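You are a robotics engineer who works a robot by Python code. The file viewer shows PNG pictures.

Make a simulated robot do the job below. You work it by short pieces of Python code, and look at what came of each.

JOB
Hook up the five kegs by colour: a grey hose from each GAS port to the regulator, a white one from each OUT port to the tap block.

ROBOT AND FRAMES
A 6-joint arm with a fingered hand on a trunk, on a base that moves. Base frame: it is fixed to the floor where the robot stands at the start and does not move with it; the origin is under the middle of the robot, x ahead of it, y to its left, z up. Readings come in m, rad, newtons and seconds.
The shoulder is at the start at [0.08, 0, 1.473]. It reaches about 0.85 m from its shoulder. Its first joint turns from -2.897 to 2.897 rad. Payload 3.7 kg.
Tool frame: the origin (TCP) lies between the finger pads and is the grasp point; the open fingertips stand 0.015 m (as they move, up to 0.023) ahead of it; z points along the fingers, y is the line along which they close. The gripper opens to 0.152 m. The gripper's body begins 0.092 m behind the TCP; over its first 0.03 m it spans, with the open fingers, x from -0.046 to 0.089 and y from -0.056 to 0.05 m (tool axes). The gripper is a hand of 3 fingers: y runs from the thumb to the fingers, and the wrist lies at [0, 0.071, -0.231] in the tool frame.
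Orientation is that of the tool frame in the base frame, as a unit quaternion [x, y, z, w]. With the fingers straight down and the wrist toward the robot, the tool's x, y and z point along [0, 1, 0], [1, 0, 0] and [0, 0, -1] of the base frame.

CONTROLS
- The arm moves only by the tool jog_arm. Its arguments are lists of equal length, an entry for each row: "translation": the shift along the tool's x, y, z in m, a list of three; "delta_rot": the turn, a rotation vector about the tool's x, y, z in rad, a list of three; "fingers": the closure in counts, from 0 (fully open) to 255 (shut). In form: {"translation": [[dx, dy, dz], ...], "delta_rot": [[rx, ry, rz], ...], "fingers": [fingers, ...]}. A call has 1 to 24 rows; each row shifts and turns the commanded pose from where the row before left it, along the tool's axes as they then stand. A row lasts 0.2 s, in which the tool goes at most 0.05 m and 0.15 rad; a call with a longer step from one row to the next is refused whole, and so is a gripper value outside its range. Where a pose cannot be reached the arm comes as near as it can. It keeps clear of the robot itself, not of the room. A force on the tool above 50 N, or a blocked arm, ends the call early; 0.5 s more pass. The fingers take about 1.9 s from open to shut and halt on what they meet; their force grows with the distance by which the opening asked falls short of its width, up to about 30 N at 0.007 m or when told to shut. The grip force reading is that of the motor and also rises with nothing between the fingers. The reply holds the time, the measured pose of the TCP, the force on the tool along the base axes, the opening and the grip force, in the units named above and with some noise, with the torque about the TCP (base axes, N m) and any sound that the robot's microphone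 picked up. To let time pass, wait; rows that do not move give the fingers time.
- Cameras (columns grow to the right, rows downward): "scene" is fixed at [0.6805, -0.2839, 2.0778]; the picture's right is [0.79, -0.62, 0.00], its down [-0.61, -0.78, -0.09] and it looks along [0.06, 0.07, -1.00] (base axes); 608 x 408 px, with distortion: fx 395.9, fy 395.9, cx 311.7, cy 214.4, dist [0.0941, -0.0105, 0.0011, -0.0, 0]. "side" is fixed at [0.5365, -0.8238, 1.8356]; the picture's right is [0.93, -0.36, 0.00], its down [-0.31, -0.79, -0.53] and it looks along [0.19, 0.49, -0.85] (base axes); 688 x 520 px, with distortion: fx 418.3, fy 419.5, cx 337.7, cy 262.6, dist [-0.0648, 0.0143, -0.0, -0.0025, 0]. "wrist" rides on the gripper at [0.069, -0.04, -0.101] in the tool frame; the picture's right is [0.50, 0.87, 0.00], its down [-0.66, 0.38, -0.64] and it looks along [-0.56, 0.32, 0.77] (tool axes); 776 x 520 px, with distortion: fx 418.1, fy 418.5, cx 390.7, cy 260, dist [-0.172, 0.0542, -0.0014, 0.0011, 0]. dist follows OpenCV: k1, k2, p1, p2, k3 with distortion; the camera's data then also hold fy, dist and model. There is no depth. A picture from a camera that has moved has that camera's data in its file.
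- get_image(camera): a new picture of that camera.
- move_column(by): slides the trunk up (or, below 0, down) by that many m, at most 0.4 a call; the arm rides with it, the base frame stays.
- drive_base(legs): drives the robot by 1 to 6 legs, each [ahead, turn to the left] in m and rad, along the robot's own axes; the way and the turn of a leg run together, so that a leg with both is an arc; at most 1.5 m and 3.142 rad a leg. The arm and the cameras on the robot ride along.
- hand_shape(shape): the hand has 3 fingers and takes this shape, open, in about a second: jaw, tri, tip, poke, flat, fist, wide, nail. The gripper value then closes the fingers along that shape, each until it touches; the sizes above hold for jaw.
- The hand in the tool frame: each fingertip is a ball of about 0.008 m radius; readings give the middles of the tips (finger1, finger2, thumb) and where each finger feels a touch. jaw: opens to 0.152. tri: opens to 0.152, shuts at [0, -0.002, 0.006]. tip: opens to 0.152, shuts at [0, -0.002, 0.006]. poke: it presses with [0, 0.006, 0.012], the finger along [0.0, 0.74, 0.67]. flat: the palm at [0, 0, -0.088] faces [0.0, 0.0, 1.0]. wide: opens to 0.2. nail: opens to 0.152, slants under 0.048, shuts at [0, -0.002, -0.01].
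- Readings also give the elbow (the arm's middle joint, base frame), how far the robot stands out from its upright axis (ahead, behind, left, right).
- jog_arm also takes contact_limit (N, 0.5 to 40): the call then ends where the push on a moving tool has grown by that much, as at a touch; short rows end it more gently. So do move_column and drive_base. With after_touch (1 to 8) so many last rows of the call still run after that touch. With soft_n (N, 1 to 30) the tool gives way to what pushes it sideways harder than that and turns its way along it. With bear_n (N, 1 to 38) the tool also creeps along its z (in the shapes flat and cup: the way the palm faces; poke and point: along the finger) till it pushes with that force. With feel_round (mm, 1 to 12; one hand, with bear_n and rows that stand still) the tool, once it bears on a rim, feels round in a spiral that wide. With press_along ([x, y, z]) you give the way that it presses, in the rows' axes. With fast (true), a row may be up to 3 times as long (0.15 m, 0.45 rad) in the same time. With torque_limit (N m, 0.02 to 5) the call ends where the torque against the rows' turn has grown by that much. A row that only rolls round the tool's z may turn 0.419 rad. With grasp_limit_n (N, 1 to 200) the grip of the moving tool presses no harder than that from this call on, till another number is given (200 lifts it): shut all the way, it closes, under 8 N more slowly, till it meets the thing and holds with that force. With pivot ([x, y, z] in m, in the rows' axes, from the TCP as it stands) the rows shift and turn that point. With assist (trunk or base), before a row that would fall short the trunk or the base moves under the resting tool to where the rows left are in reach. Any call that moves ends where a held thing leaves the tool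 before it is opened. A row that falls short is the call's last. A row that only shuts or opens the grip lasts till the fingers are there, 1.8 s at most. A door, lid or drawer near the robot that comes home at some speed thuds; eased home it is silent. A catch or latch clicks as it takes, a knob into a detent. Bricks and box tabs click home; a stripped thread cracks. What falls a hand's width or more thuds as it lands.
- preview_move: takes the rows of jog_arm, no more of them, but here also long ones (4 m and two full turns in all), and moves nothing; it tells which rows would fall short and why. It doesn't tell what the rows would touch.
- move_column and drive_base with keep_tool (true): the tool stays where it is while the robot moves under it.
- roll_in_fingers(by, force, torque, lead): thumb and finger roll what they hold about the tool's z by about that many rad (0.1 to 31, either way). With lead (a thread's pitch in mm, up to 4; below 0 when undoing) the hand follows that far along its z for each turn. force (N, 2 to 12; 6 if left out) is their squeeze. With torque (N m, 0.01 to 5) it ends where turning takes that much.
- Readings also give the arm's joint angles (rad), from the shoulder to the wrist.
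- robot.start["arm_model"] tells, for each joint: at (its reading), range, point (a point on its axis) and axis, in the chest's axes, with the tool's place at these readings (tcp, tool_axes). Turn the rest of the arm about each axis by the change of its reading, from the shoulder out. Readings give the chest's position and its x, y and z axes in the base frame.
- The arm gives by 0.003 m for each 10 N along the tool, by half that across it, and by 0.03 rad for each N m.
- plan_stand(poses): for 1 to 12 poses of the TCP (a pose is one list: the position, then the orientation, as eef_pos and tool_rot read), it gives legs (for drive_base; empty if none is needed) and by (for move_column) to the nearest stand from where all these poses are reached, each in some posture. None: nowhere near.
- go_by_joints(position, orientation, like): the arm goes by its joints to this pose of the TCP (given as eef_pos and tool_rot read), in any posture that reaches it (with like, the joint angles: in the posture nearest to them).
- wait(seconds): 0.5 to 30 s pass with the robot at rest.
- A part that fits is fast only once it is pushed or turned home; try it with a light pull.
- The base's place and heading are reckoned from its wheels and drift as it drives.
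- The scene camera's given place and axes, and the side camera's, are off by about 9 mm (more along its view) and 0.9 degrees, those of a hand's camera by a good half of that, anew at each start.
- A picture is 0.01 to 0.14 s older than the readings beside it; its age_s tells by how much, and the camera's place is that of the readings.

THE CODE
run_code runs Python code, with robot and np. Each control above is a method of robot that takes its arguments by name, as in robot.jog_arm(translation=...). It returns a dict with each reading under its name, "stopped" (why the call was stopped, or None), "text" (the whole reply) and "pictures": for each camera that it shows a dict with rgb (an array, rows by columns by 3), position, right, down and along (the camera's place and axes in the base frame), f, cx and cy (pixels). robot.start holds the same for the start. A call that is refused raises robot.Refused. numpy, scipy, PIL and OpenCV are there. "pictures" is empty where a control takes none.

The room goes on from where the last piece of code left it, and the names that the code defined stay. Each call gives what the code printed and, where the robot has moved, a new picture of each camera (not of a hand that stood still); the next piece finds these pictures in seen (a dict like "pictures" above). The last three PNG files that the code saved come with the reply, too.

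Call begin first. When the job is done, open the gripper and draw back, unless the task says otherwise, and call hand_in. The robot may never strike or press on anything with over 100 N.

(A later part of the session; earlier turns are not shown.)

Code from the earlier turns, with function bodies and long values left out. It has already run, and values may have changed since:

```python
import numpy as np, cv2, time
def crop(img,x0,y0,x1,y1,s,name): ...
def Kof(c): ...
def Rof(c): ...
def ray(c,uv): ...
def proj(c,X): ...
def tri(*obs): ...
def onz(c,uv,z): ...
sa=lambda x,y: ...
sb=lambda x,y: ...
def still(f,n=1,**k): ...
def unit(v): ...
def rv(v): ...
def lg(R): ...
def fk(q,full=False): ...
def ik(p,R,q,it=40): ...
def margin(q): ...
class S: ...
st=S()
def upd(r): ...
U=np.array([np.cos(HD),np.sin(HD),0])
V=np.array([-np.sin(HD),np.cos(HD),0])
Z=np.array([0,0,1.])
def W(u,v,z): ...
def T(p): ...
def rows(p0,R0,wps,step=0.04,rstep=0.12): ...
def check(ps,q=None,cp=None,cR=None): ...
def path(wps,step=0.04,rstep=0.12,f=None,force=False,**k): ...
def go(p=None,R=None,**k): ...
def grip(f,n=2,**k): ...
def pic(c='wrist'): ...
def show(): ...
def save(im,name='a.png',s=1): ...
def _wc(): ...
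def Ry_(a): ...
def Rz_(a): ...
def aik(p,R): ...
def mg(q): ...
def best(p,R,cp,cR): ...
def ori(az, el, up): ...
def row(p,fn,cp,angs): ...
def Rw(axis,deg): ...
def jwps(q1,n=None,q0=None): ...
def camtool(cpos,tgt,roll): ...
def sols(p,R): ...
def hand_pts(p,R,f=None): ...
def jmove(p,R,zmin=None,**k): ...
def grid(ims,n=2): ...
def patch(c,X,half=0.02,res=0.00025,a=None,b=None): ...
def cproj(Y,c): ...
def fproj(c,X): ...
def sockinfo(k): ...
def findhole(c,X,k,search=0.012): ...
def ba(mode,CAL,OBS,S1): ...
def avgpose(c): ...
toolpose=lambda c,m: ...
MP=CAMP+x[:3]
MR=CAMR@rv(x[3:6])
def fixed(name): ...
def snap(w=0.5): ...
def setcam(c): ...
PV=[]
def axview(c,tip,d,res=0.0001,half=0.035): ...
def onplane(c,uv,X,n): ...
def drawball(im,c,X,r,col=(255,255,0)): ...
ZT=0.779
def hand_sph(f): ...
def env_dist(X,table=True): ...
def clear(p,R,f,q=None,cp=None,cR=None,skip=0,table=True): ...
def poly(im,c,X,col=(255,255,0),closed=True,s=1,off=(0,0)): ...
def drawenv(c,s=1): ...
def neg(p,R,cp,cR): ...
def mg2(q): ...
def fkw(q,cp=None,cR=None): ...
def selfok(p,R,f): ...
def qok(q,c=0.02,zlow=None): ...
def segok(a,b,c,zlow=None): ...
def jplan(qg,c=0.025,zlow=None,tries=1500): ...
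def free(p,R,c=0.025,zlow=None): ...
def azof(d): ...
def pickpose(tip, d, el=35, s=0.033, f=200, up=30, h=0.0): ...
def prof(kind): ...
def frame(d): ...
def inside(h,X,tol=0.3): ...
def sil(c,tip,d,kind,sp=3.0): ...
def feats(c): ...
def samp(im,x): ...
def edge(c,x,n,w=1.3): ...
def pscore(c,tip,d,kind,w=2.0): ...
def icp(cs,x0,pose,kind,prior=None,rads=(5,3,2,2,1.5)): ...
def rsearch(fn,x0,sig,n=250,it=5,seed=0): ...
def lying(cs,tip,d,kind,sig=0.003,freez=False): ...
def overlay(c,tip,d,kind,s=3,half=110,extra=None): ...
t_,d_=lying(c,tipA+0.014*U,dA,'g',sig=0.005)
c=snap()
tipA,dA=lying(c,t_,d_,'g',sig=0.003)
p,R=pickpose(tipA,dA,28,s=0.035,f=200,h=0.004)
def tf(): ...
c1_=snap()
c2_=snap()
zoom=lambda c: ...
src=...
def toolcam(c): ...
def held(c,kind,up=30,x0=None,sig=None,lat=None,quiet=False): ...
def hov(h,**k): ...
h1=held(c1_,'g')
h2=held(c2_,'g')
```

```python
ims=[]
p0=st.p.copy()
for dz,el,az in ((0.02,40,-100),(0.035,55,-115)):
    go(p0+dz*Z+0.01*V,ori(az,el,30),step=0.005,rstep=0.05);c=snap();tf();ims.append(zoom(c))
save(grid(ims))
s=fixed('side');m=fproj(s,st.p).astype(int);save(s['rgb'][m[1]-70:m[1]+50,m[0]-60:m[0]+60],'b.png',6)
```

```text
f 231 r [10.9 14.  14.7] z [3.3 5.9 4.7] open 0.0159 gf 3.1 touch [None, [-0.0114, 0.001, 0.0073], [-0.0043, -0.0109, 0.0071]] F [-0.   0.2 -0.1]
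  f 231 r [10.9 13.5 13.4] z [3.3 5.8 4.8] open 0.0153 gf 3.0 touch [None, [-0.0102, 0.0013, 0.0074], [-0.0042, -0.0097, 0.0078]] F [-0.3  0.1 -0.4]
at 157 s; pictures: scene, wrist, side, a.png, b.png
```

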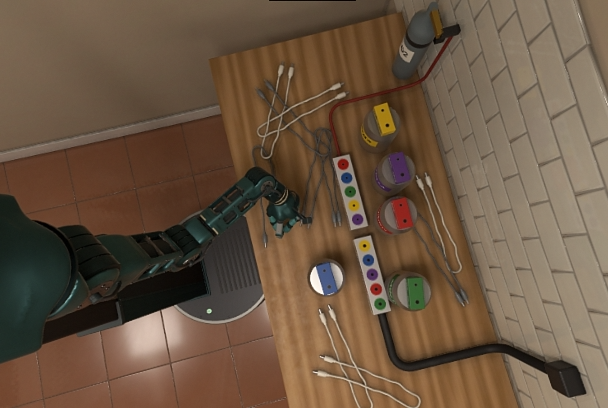

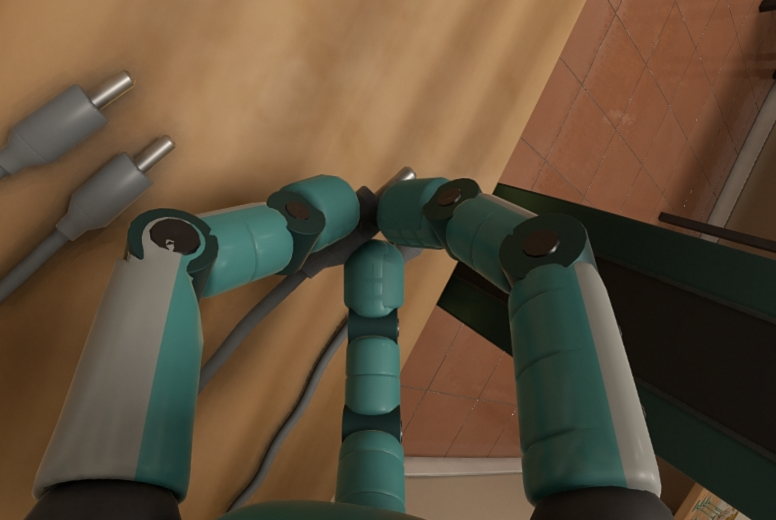

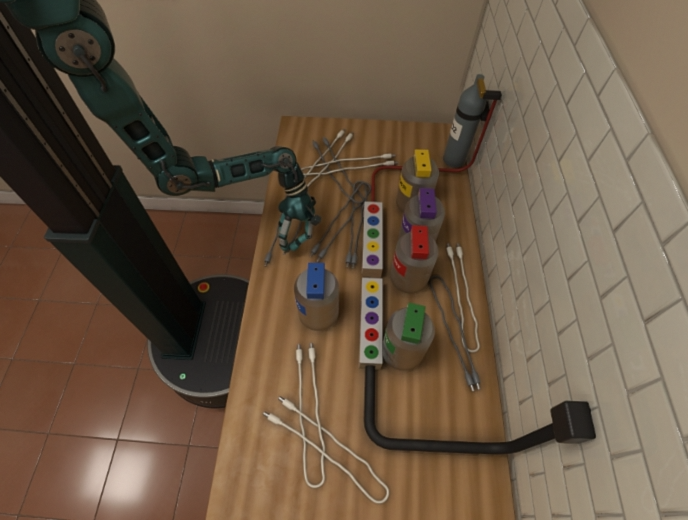

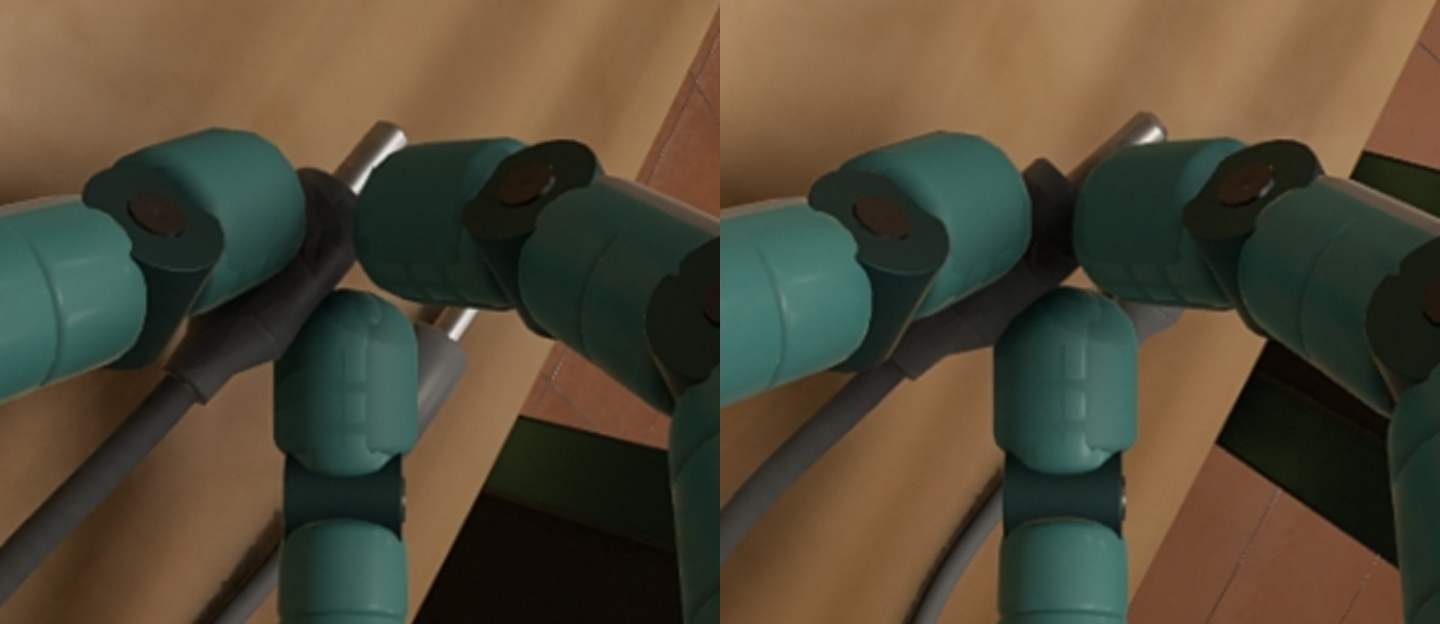

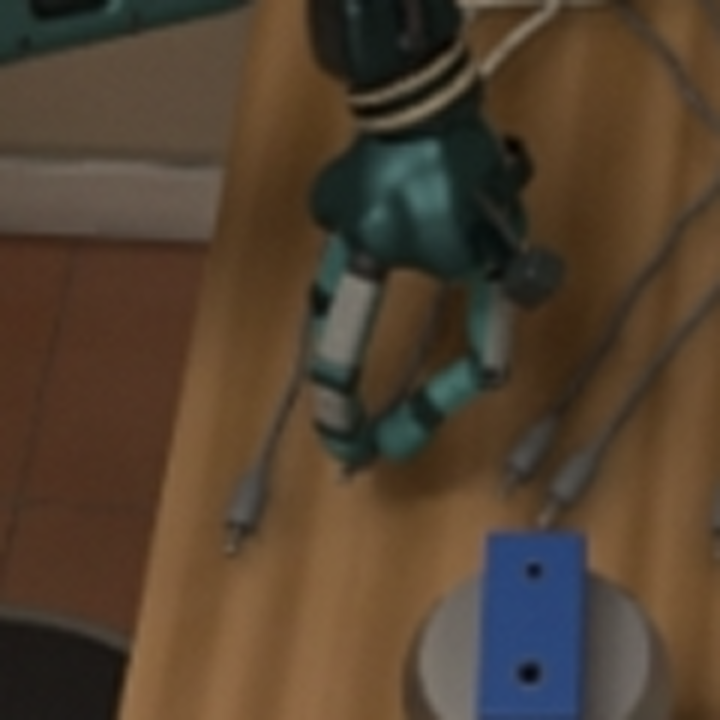

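```python
go(p0,ori(-88,35,30),step=0.005,rstep=0.05);tf()
r=go(st.p-0.016*Z,step=0.002,contact_limit=2.0);show();tf()
grip(195);go(st.p+0.05*Z,step=0.01)
free(W(0.66,0.12,0.92),ori(-150,75,30),c=0.02)
ims=[]
upd(robot.hand_shape(shape='fist'));c=snap();tf();ims.append(c['rgb'])
upd(robot.hand_shape(shape='nail'));grip(215);c=snap();tf();ims.append(c['rgb'])
save(grid([cv2.resize(i[100:450,150:620],None,fx=1.7,fy=1.7,interpolation=cv2.INTER_CUBIC) for i in ims]))
```

```text
STOPPED: stopped in row 12: the held thing left the tool; the commanded pose is now the measured one
  f 231 r [15.8 15.7 15. ] z [5.5 6.3 6.3] open 0.014 gf 0.1 touch None F [-0.4  0.2 -0.1]
STOPPED: stopped in row 3: the force on the tool changed by as much as was asked; the commanded pose now lies on the row's line, as far along as the tool got
uvz [0.6567 0.119  0.8122] z-axis [ 0.0299 -0.8181 -0.5744] y-axis [-0.8565 -0.3172  0.4072] q [-0.719  0.115  0.922 -0.922 -1.056 -2.791] F [0.9, 0.3, 0.9] open 0.014 gf 0.1 chest [0.2978 0.1017 1.4728]
  f 231 r [15.8 15.7 15. ] z [5.5 6.3 6.3] open 0.014 gf 0.1 touch [None, [-0.0146, 0.0019, 0.0144], None] F [0.7 0.6 0.9]
  f 195 r [ 8.2  1.4 12.8] z [ -8.8  -8.5 -20.9] open 0.0 gf 0.1 touch None F [ 0.2  0.3 -0.1]
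  f 215 r [20.5 20.2 20.7] z [ -9.1 -10.1  -9.8] open 0.0237 gf 0.0 touch None F [-0.2  0.5 -0.4]
at 173 s; pictures: scene, wrist, side, a.png
```

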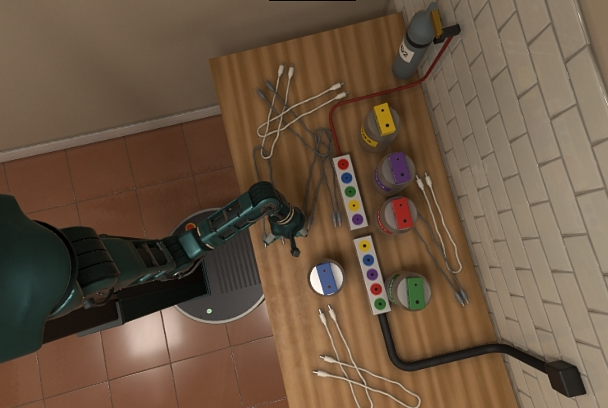

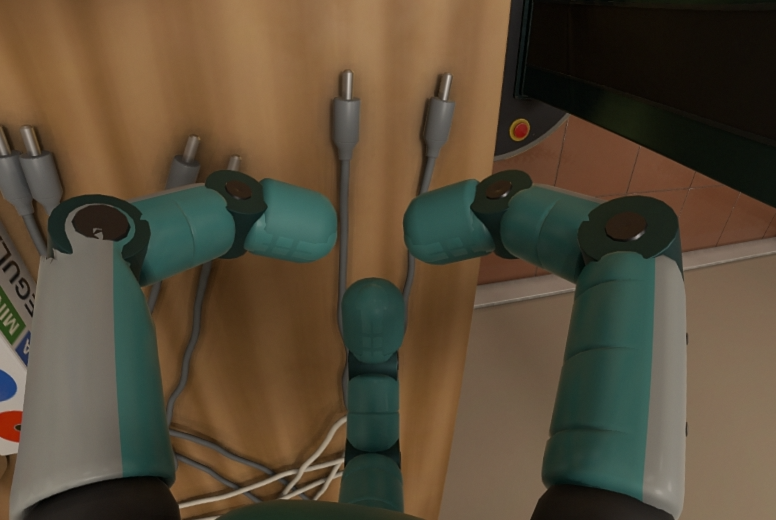

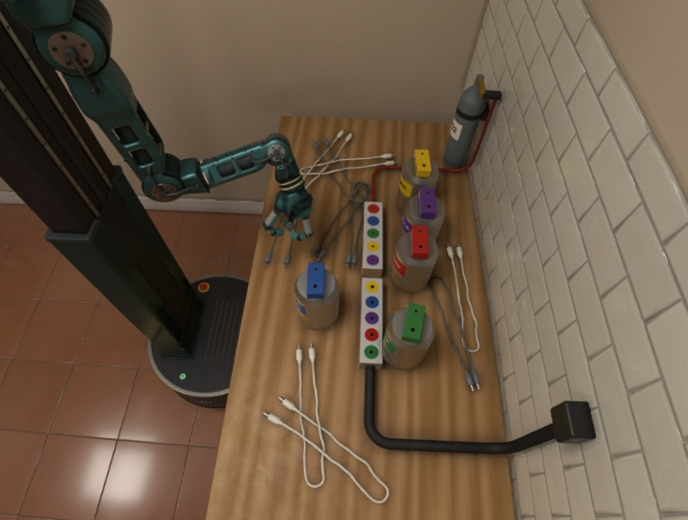

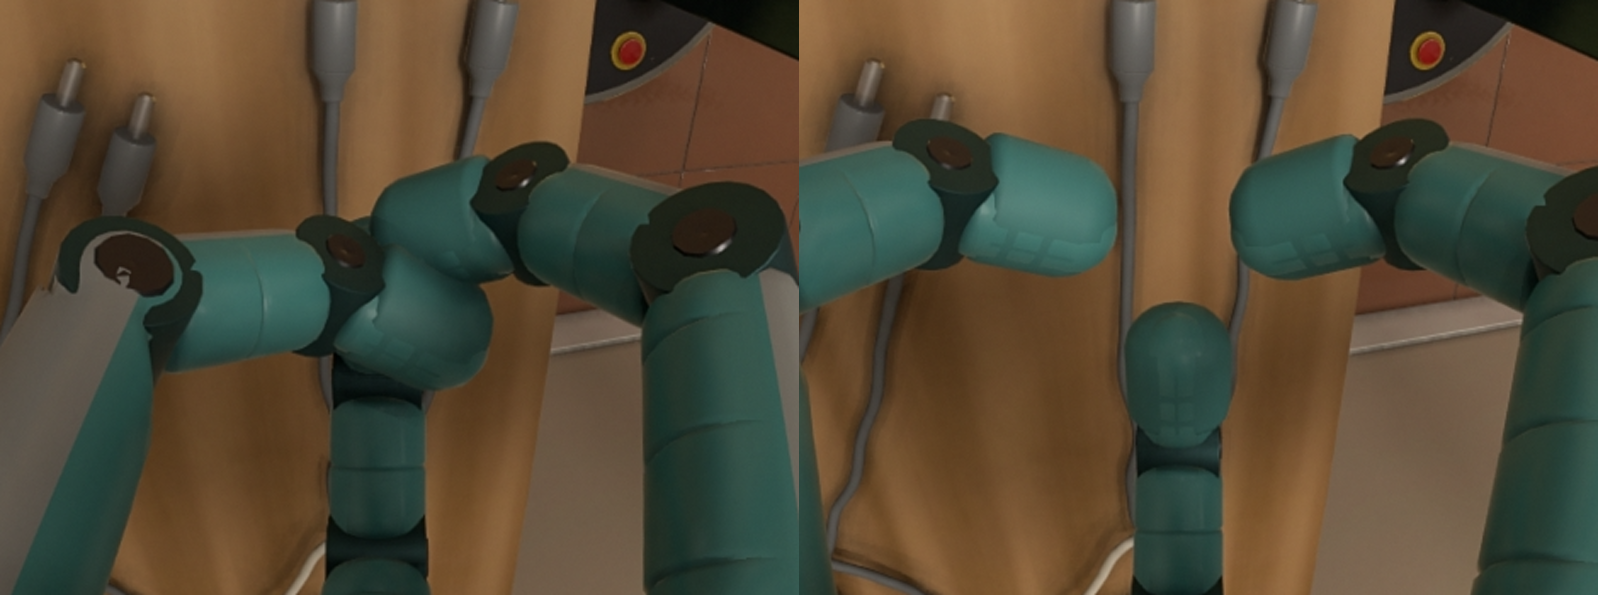

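```python
tA=onz(c,(347,72),0.787);bA=onz(c,(345,160),0.787)
tipA,dA=lying(c,tA,unit(tA-bA),'g')
grip(197)
R=ori(azof(dA)-30,90,30);m=tipA-0.029*dA;side=np.cross(Z,dA)
p=m-0.004*side;p[2]=ZT+0.03
print(T(p),neg(p,R,st.cp,st.cR))
go(p,R,step=0.02,rstep=0.1);c=snap();tipA,dA=lying(c,tipA,dA,'g')
m=tipA-0.029*dA;p=m-0.004*side;p[2]=ZT+0.022;go(p,R)
r=go(st.p-0.03*Z,step=0.0015,contact_limit=3);show();tf()
```

```text
lying fit score 0.81 rms 0.31 n 102 tip [0.65   0.0876 0.787 ] az -94.5 el 0.0 moved [-0.2 -0.1  0. ]
[0.6483 0.1168 0.809 ] [-0.1085 -0.2366  1.5792 -0.1931 -0.6619 -2.8465]
lying fit score 0.40 rms 0.39 n 140 tip [0.649  0.0871 0.787 ] az -95.0 el 0.0 moved [-1.  -0.5  0. ]
STOPPED: stopped in row 18: the force on the tool changed by as much as was asked; the commanded pose now lies on the row's line, as far along as the tool got
uvz [0.6479 0.1158 0.7777] z-axis [ 0.0007  0.0044 -1.    ] y-axis [-0.997   0.0774 -0.0003] q [-0.106 -0.199  1.422 -0.218 -0.541 -2.812] F [0.0, -0.2, 1.1] open 0.0349 gf 0.0 chest [0.2977 0.1015 1.4728]
  f 197 r [25.5 25.7 26.4] z [ -9.6 -10.  -10.2] open 0.0349 gf 0.0 touch [[0.0209, 0.0116, -0.0014], None, None] F [ 0.1 -0.2  1.1]
at 181 s; pictures: scene, wrist, side
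```

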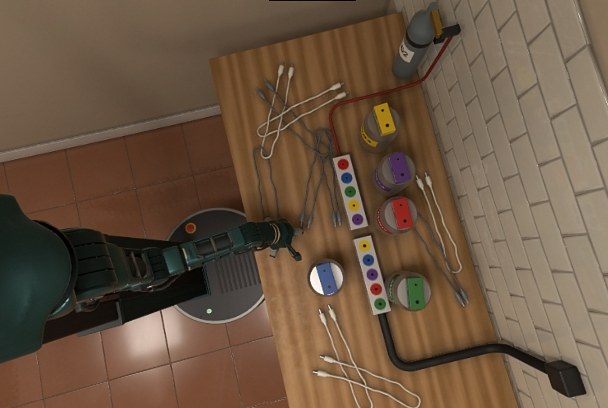

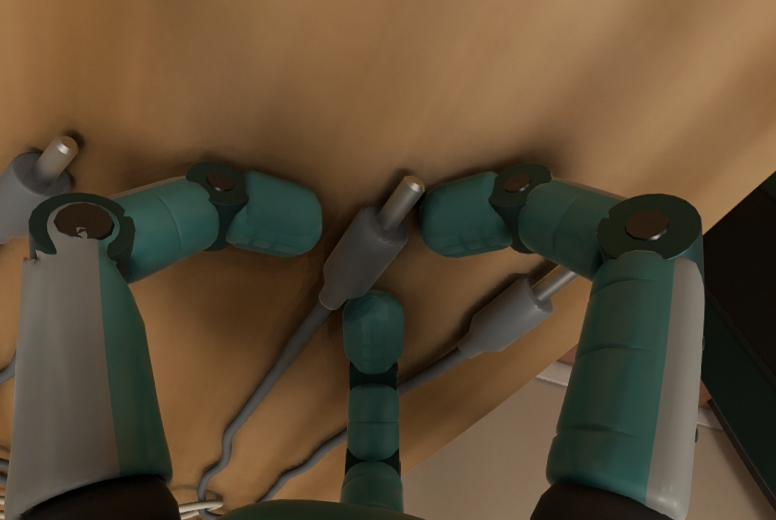

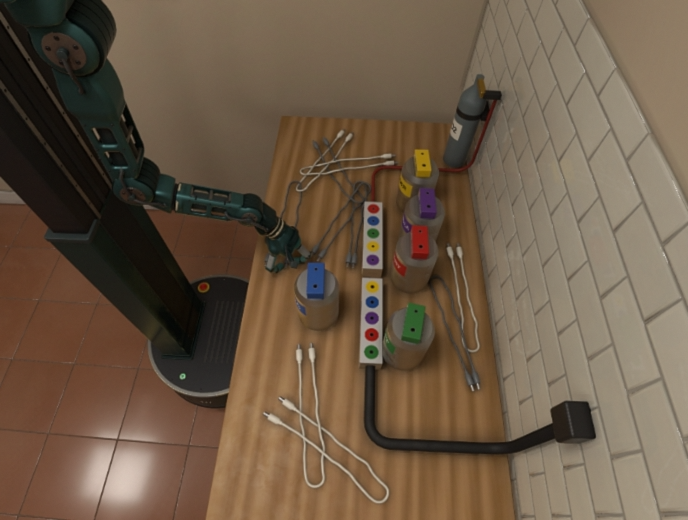

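```python
grip(255,4,grasp_limit_n=5,bear_n=3);tf();c1_=snap();tf()
go(st.p+0.015*Z,step=0.005);c2_=snap();tf()
upd(robot.wait(seconds=4));tf()
save(grid([zoom(c) for c in (c1_,c2_)]))
```

```text
f 255 r [17.6 17.3 19.3] z [-11.3 -11.5 -10.7] open 0.022 gf 5.4 touch [[0.0126, 0.0041, -0.0078], [-0.012, 0.0018, -0.0096], [0.0001, -0.014, -0.0098]] F [-0.1 -0.3  2.8]
  f 255 r [17.6 17.3 19.3] z [-11.3 -11.5 -10.7] open 0.0215 gf 5.2 touch [[0.0126, 0.0045, -0.0093], [-0.0124, 0.0015, -0.0095], [0.0001, -0.0141, -0.0101]] F [-0.3 -0.3  1.6]
  f 255 r [17.6 17.6 18.8] z [-11.3 -10.6 -10.4] open 0.0211 gf 5.2 touch [[0.0127, 0.0027, -0.0102], [-0.0127, 0.0023, -0.0102], [0.0003, -0.0131, -0.0121]] F [-0.  -0.1  0.1]
  f 255 r [17.6 17.6 19.2] z [-11.3 -10.6  -9.6] open 0.0202 gf 4.5 touch [[0.0138, 0.0032, -0.0108], [-0.0114, 0.0018, -0.0105], [-0.0003, -0.0129, -0.0109]] F [ 0.  -0.1 -0.2]
at 189 s; pictures: scene, wrist, side, a.png
```

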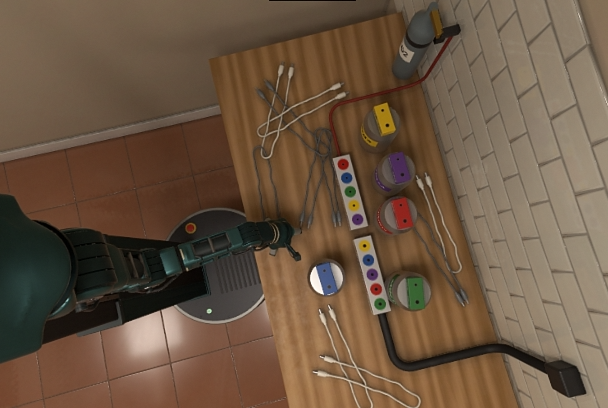

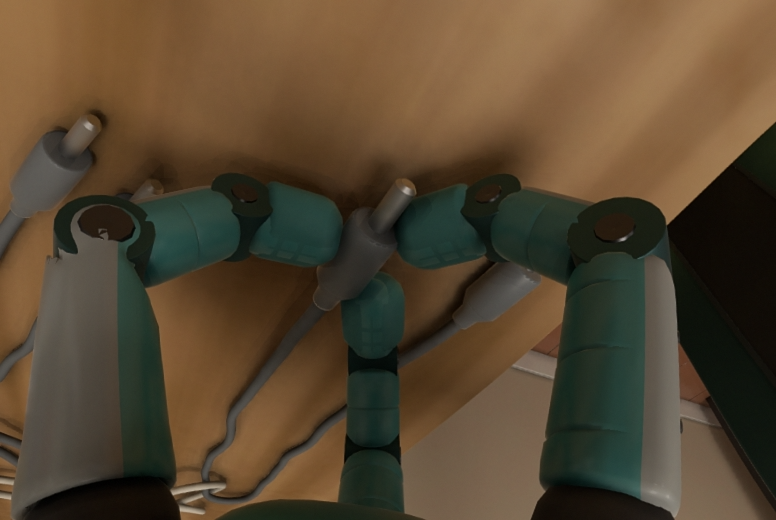

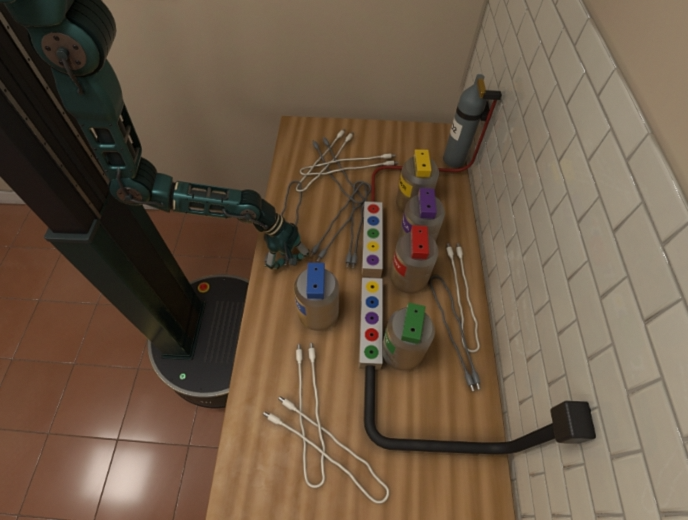

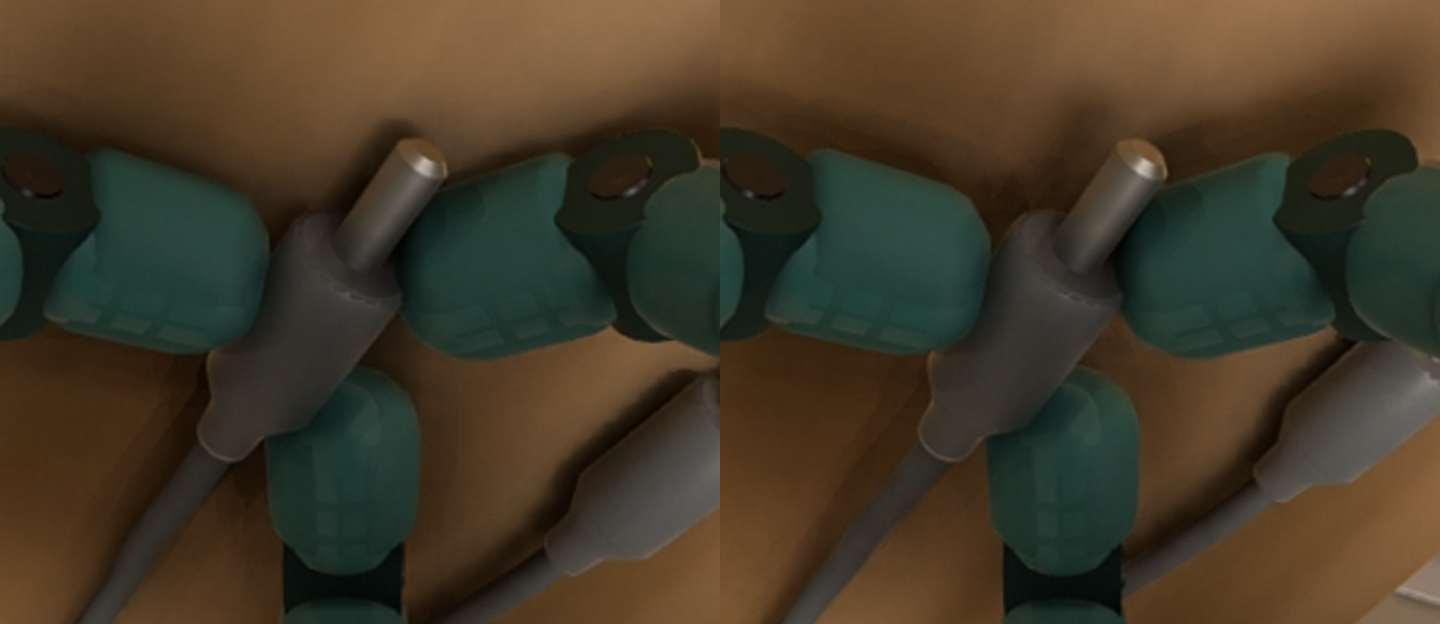

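```python
for c_,uvs in ((PV[0],[(133,318),(400,224),(610,151),(770,101)]),(PV[1],[(135,359),(450,273),(775,175)]),(PV[2],[(115,222),(300,310),(565,420)])):
    print([T(onz(c_,uv,ZT))[:2] for uv in uvs])
dT=st.R.T@dA
def plugR(az,pitch,R0,dT):
    # turn the tool so that the held plug (dT in the tool) points to az, pitch below level
    d0=R0@dT;R=Rw(Z,az-azof(d0))@R0;d=R@dT;ax=unit(np.cross(Z,d));cur=np.degrees(np.arcsin(-d[2]))
    return Rw(ax,pitch-cur)@R
for az in (-140,-155,-170):
  for pit in (0,30):
    R=plugR(az,pit,st.R,dT);print(az,pit,neg(W(0.51,0.17,0.78),R,st.cp,st.cR))
for up in (30,-90):
  for az in (-150,180):
    for el in (60,80): print(up,az,el,neg(W(0.52,0.17,0.76),ori(az,el,up),st.cp,st.cR))
```

```text
[array([0.5494, 0.3205]), array([0.5479, 0.1253]), array([ 0.5486, -0.0356]), array([ 0.5448, -0.1895])]
[array([0.5515, 0.2672]), array([0.5479, 0.0873]), array([ 0.5455, -0.1526])]
[array([0.5516, 0.2237]), array([0.5499, 0.1244]), array([ 0.5477, -0.1624])]
-140 0 [-0.9636 -0.3428  1.5356 -0.6809 -1.4339 -1.1344]
-140 30 [-1.635  -0.5324  1.474  -0.7838 -1.4123 -0.1261]
-155 0 [-0.9236 -0.2965  1.5041 -0.611  -1.5704 -0.9779]
-155 30 [-1.6186 -0.4504  1.4465 -0.6527 -1.5863 -0.0094]
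-170 0 [-0.8671 -0.2541  1.4725 -0.5301 -1.6835 -0.8218]
-170 30 [-1.534  -0.3662  1.405  -0.5518 -1.7068  0.091 ]
30 -150 60 [-0.7294 -0.0071  1.0886 -0.5644 -1.3714 -1.8554]
30 -150 80 [-0.8234 -0.2584  1.4001 -0.6755 -1.2145 -1.5846]
30 180 60 [-0.5238  0.0386  1.0342 -0.4468 -1.5001 -1.6043]
30 180 80 [-0.7262 -0.1863  1.3412 -0.5735 -1.4542 -1.269 ]
-90 -150 60 None
-90 -150 80 [-0.4837  0.0653  0.9886 -0.0353 -1.926  -0.04  ]
-90 180 60 None
-90 180 80 [-0.2697  0.0441  1.0152  0.2153 -1.9069  0.2457]
at 189 s; pictures: none, as the robot has not moved
```

```python
UE=0.549
R0=st.R.copy();Ra=plugR(-155,0,R0,dT);Rb=plugR(-155,25,R0,dT)
E=W(UE,0.19,ZT+0.004);off=np.array([0,-0.004,-0.0105])
pa=E+0.056*(Ra@dT)-Ra@off+0.03*Z;pb=E+0.056*(Rb@dT)-Rb@off+0.004*Z
print(T(pa),T(pb),clear(pb,Rb,230))
path([(st.p+0.025*Z,R0),(pa,Ra)],step=0.012,rstep=0.08);c1_=snap();tf()
go(pb,Rb,step=0.005,rstep=0.05,contact_limit=3);c2_=snap();tf();show()
save(grid([c1_['rgb'],c2_['rgb']]))
```

```text
[0.4966 0.17   0.8025] [0.5054 0.1741 0.7538] (np.float64(0.030495448277637012), 'table', 7)
  f 255 r [17.6 17.6 18.7] z [-11.3 -10.4 -10.6] open 0.0209 gf 4.9 touch [[0.0117, 0.0033, -0.0103], [-0.0126, 0.0017, -0.0099], [-0.0005, -0.0114, -0.0118]] F [-0.1  0.5 -0.6]
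  f 255 r [17.6 17.8 19.2] z [-11.3 -11.1  -9.8] open 0.02 gf 4.9 touch [[0.0117, 0.0034, -0.0106], [-0.0118, 0.0015, -0.0099], [-0.0001, -0.0113, -0.0115]] F [ 0.3 -0.1  0.4]
uvz [0.5056 0.1751 0.7532] z-axis [ 0.3924  0.1763 -0.9027] y-axis [-0.4269  0.9042 -0.009 ] q [-1.497 -0.38   1.325 -0.654 -1.494 -0.113] F [0.3, -0.4, 0.0] open 0.02 gf 4.9 chest [0.2979 0.1016 1.4728]
at 196 s; pictures: scene, wrist, side, a.png
```

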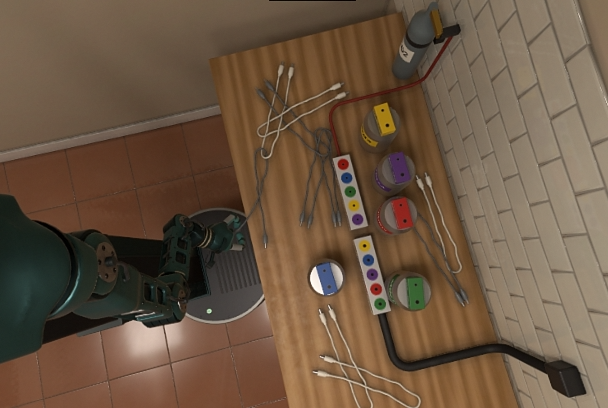

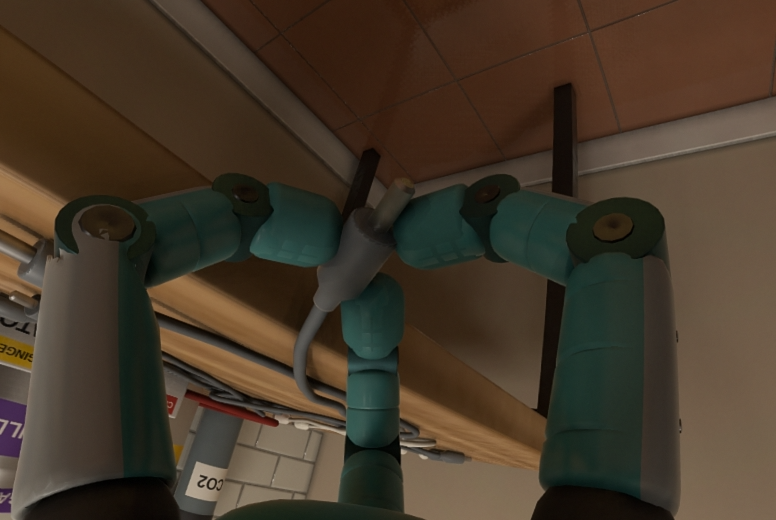

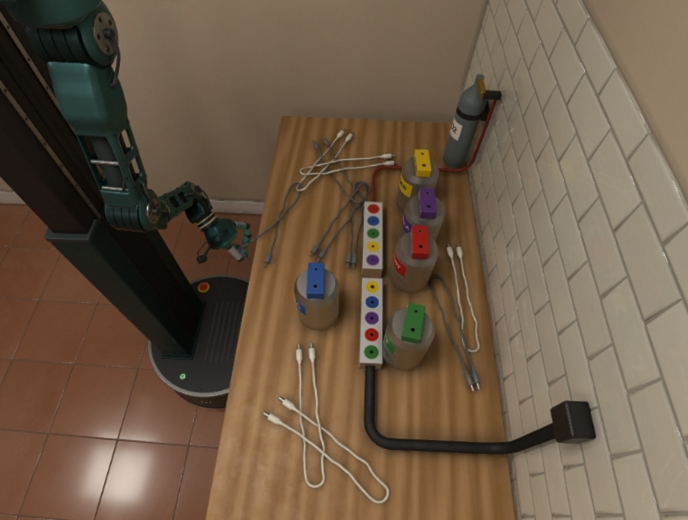

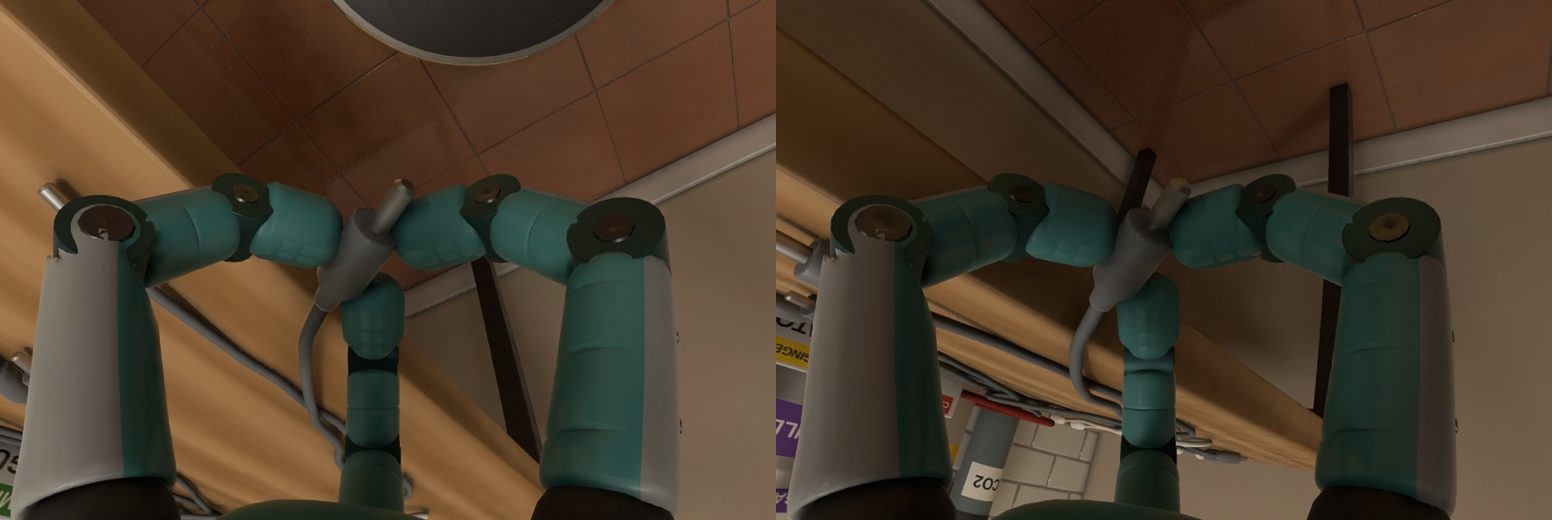

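```python
grip(185,3);c1_=snap(1.0)
go(st.p+0.05*Z-0.01*U,step=0.01);c2_=snap(2.0)
save(grid([c1_['rgb'],c2_['rgb']]))
s=fixed('side');save(s['rgb'][150:300,190:330],'b.png',5)
```

```text
at 203 s; pictures: scene, wrist, side, a.png, b.png
```

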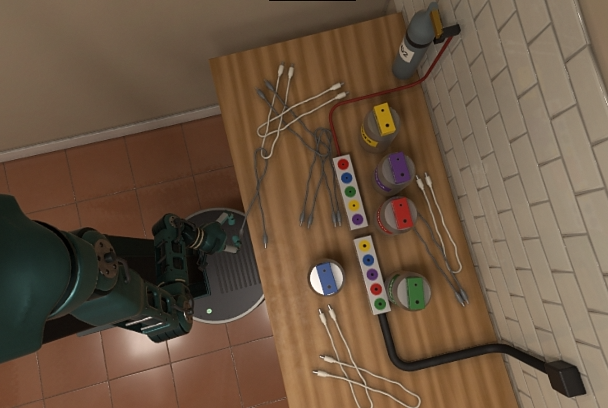

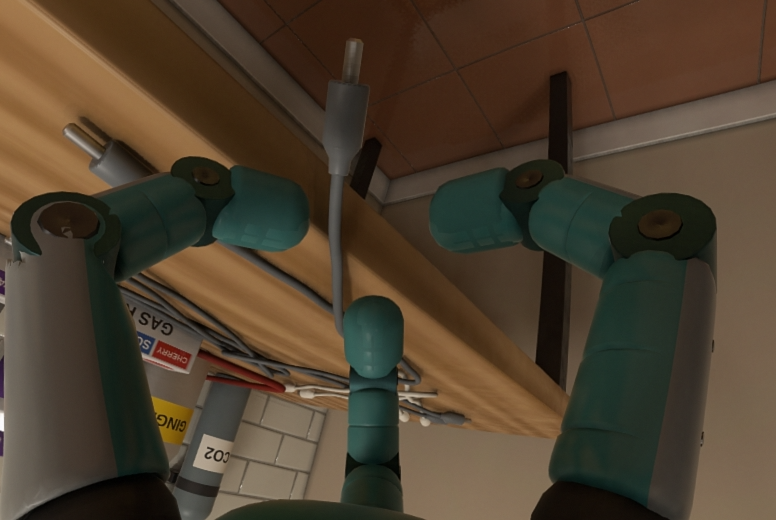

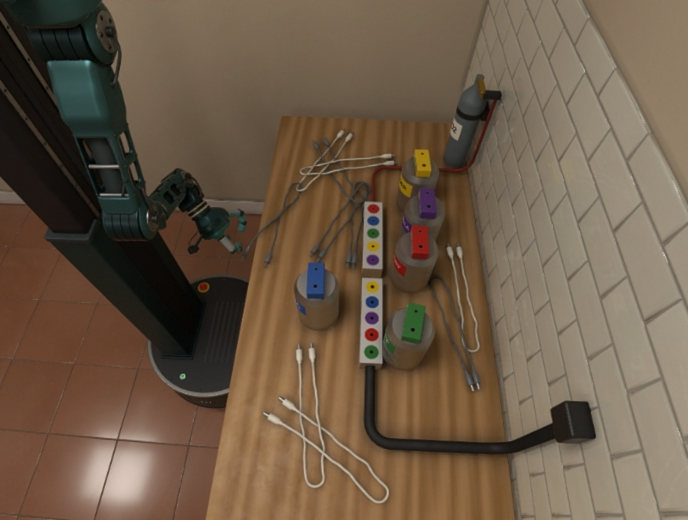

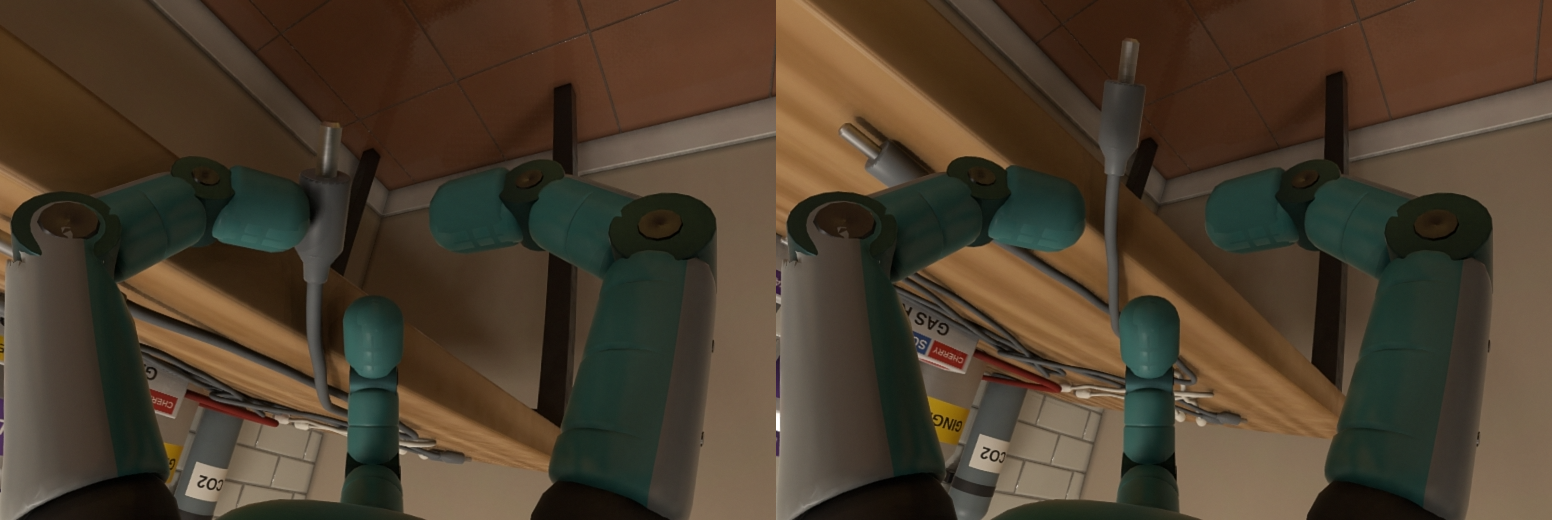

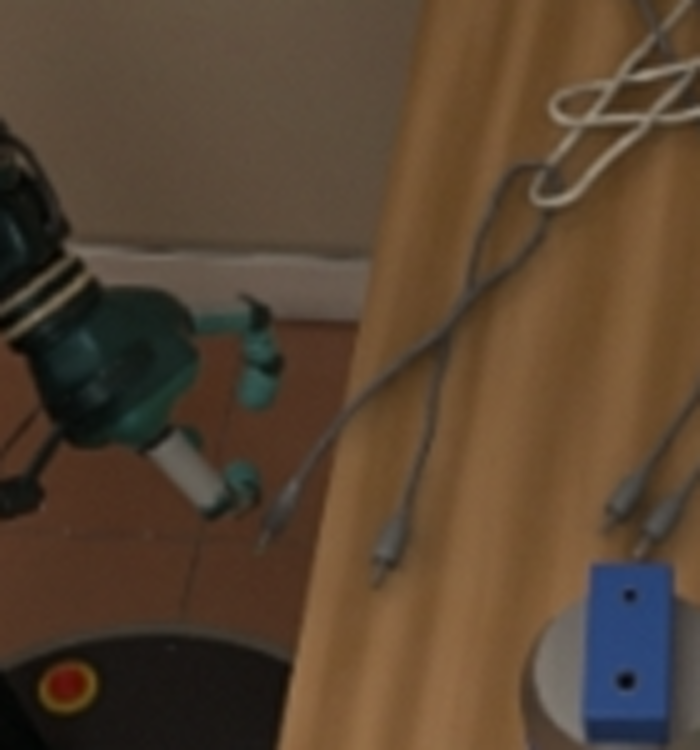

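```python
tH,e1=tri((c2_,(355,42)),(s,(241.7,259.6)));bH,e2=tri((c2_,(339,173)),(s,(249,245.7)))
print(T(tH),T(bH),e1,e2,np.linalg.norm(tH-bH));dH=unit(tH-bH);print(azof(dH),np.degrees(np.arcsin(dH[2])))
upd(robot.hand_shape(shape='jaw'));grip(150)
for el in (45,55,65,75):
    for up in (30,-90):
        R=ori(azof(dH),el,up);p=tH-0.03*dH-0.006*R[:,2];print(el,up,neg(p,R,st.cp,st.cR),clear(p,R,205))
```

```text
[0.5019 0.1423 0.7337] [0.5255 0.1734 0.7659] 0.0003633675593451398 0.0003759958311590737 0.05064224199217347
-127.26333830491463 -39.5407219715761
45 30 [-0.8778  0.1964  0.6489 -0.6398 -1.2721 -2.0527] (np.float64(-0.023421235497738325), 'table', 16)
45 -90 None (np.float64(-0.023421235497738325), 'table', 9)
55 30 [-0.8709 -0.0108  1.0428 -0.632  -1.2757 -2.0693] (np.float64(-0.022207190004746014), 'table', 16)
55 -90 None (np.float64(-0.022207190004746014), 'table', 9)
65 30 [-0.8606 -0.1584  1.2664 -0.6448 -1.1885 -2.019 ] (np.float64(-0.016439308184700147), 'table', 16)
65 -90 None (np.float64(-0.016439308184700147), 'table', 9)
75 30 [-0.8443 -0.2843  1.4067 -0.6809 -1.0502 -1.9274] (np.float64(-0.01099224928062888), 'table', 16)
75 -90 [-0.6477  0.1115  0.8699 -0.2393 -1.9138 -0.2428] (np.float64(-0.01099224928062888), 'table', 9)
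at 206 s; pictures: scene, wrist, side
```

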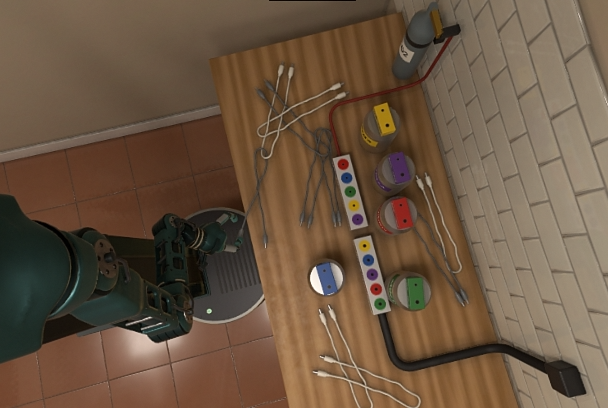

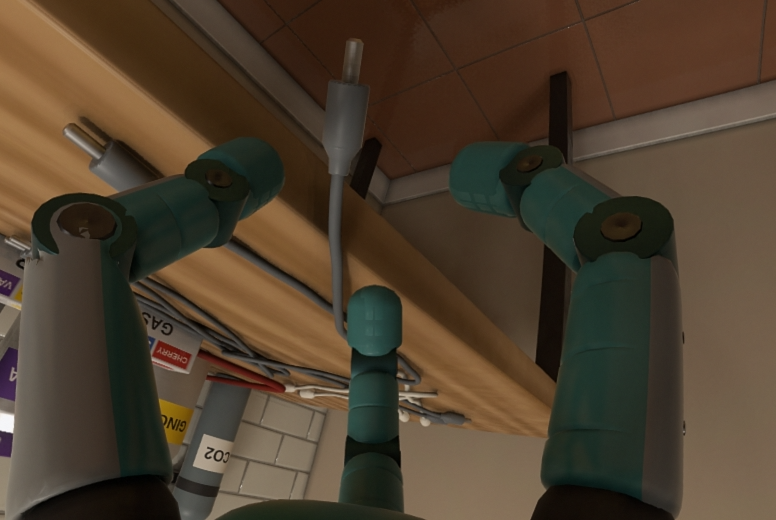

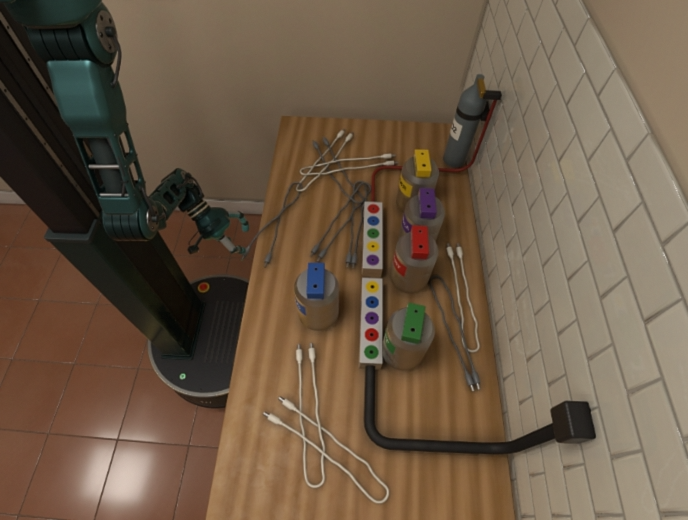

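```python
s4=open('lib4.py').read().replace("np.array([0.9,0,ZT-0.03]),np.array([0.344,0.77,0.03])","np.array([0.9,0,ZT-0.03]),np.array([0.351,0.77,0.03])").replace("(0.0275+0.0555*k,-0.0117-0.004*k,0.010)","(0.0285+0.0555*k,-0.0117-0.004*k,0.012)")
open('lib4.py','w').write(s4);exec(s4)
def graspopts(tip,d,hose,s=0.031,f=197,cp=None,cR=None,amax=40,cmin=0.005,ups=(30,-90,150)):
    cp=st.cp if cp is None else cp; cR=st.cR if cR is None else cR
    out=[];H=hand_sph(f);G=tip-s*d;e1=unit(Z-(Z@d)*d);e2=np.cross(d,e1)
    for a1 in range(-10,41,5):
      for a2 in range(-30,31,5):
        z=unit(d-np.tan(np.radians(a1))*e1+np.tan(np.radians(a2))*e2);a=np.degrees(np.arccos(z@d))
        if a>amax: continue
        for up in ups:
          for ro in range(-45,46,15):
            R=ori(azof(z),np.degrees(np.arcsin(-z[2])),up+ro);p=G-0.006*z;X=p+H[:,:3]@R.T
            if (np.linalg.norm(X[:,None]-hose[None],axis=2)-H[:,3:4]).min()<0.008: continue
            c=clear(p,R,f)[0]
            if c<cmin: continue
            q=neg(p,R,cp,cR)
            if mg2(q)>0.08: out.append((a,up,ro,a1,a2,c,q,p,R))
    out.sort(key=lambda o:o[0]);return out
hose=np.array([bH+(W(0.549,0.215,0.783)-bH)*t for t in np.linspace(0.2,1,5)]+[W(0.549+0.04*t,0.215+0.055*t,0.783) for t in np.linspace(0.2,1,5)])
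o=graspopts(tH,dH,hose)
for up in (30,-90,150):
    for x in [x for x in o if x[1]==up][:5]: print(np.round(x[:6],3),x[6])
```

```text
code42:9: RuntimeWarning: invalid value encountered in arccos
  z=unit(d-np.tan(np.radians(a1))*e1+np.tan(np.radians(a2))*e2);a=np.degrees(np.arccos(z@d))
at 206 s; pictures: none, as the robot has not moved
```

```python
o=graspopts(tH,dH,hose,f=207,amax=50,cmin=0.0)
for x in o[:8]: print(np.round(x[:6],3),x[6])
# ideal hangs: plug pitch vs free length from the edge to the grasp point
for az in (180,-150):
  for pit,out_,dn in ((20,0.045,0.008),(30,0.05,0.018),(40,0.055,0.028),(55,0.06,0.045)):
    row_=[]
    for a in (10,20,30,40):
        R=ori(az,pit+a,30);G=W(UE,0.2,ZT+0.003-dn)+out_*(np.cos(np.radians(az))*U+np.sin(np.radians(az))*V)
        row_.append(round(clear(G-0.006*R[:,2],R,205)[0]*1000))
    print(az,pit,row_)
```

```text
[ 33.403 150.     30.     25.    -25.      0.003] [-0.8072  0.1862  0.6936  0.0728 -1.7573  0.8772]
[ 36.581 150.     30.     25.    -30.      0.003] [-0.8909  0.2271  0.5846  0.0274 -1.7225  0.8874]
[ 36.581  30.     30.     30.    -25.      0.002] [-0.9075 -0.3129  1.4213 -0.1781 -0.7949  2.8075]
[ 36.581 -90.     30.     30.    -25.      0.002] [-1.2702  0.0953  0.7024 -0.7907 -1.7256 -0.8575]
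[ 36.581 150.     30.     30.    -25.      0.002] [-0.8038  0.0992  0.866   0.0464 -1.8067  0.7767]
[ 39.232  30.     30.     30.    -30.      0.002] [-0.9922 -0.3033  1.3956 -0.2269 -0.8167  2.8072]
[ 39.232 -90.     30.     30.    -30.      0.002] [-1.3529  0.1436  0.5627 -0.821  -1.7031 -0.823 ]
[ 39.232 150.     30.     30.    -30.      0.002] [-0.8912  0.1254  0.7916  0.0008 -1.7908  0.7928]
180 20 [-16, -7, -2, 4]
180 30 [-16, -7, 2, 8]
180 40 [-8, -3, 6, 15]
180 55 [-1, 10, 18, 27]
-150 20 [-19, -12, -9, -7]
-150 30 [-21, -16, -9, -3]
-150 40 [-17, -13, -10, -5]
-150 55 [-21, -15, -8, 1]
at 206 s; pictures: none, as the robot has not moved
```

```python
x=[x for x in o if x[1]==-90][0];pG,RG=x[7],x[8];print(T(RG[:,2]),RG.T@dH,RG.T@(hose[4]-pG))
grip(190)
go(st.p+0.04*Z-0.01*U)
free(pG+0.05*Z-0.012*U,RG,c=0.012);c=snap();show()
tH2,dH2=lying([c,c2_],tH,dH,'g',sig=0.002,freez=True)
save(grid([overlay(c,tH2,dH2,'g'),overlay(c2_,tH2,dH2,'g')]))
```

```text
[ 0.1018 -0.4847 -0.8688] [0.5666 0.1849 0.803 ] [-0.0498  0.0003 -0.0424]
Traceback (most recent call last):
  File "code44", line 5, in <module>
    free(pG+0.05*Z-0.012*U,RG,c=0.012);c=snap();show()
    ~~~~^^^^^^^^^^^^^^^^^^^^^^^^^^^^^^
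Exception: no plan
at 209 s; pictures: scene, wrist, side
```

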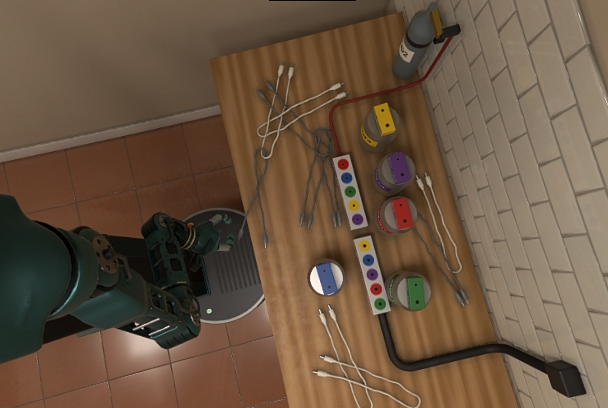

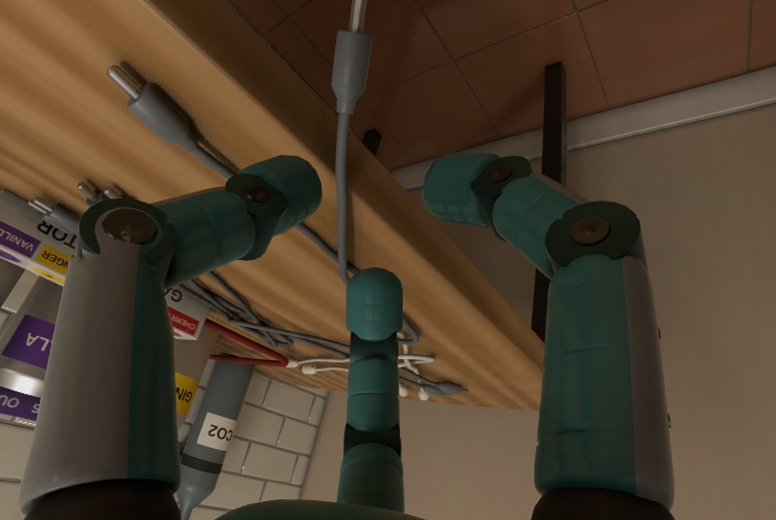

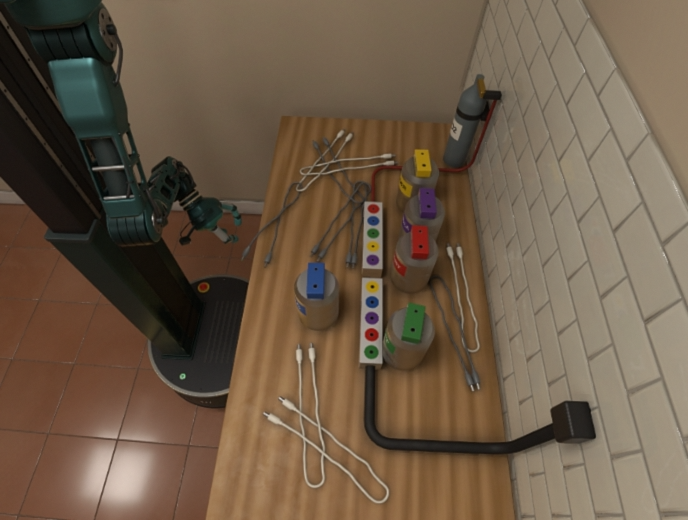

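```python
s4=open('lib4.py').read().replace(".min()>0.10",".min()>0.05");open('lib4.py','w').write(s4);exec(s4)
x=[x for x in o if x[1]==150][0];pG,RG=x[7],x[8];print(T(RG[:,2]),RG.T@dH,RG.T@(hose[4]-pG))
free(pG+0.05*Z-0.012*U,RG,c=0.012);c=snap();show()
tH2,dH2=lying([c,c2_],tH,dH,'g',sig=0.002,freez=True)
save(grid([overlay(c,tH2,dH2,'g'),overlay(c2_,tH2,dH2,'g')]))
```

```text
[ 0.0701 -0.5508 -0.8317] [-0.1039 -0.5406  0.8348] [ 0.0244  0.0392 -0.0459]
Traceback (most recent call last):
  File "code45", line 4, in <module>
    free(pG+0.05*Z-0.012*U,RG,c=0.012);c=snap();show()
    ~~~~^^^^^^^^^^^^^^^^^^^^^^^^^^^^^^
Exception: goal out of reach [-0.8397  0.0149  1.1654  0.1089 -2.0542  0.9354]
at 209 s; pictures: none, as the robot has not moved
```

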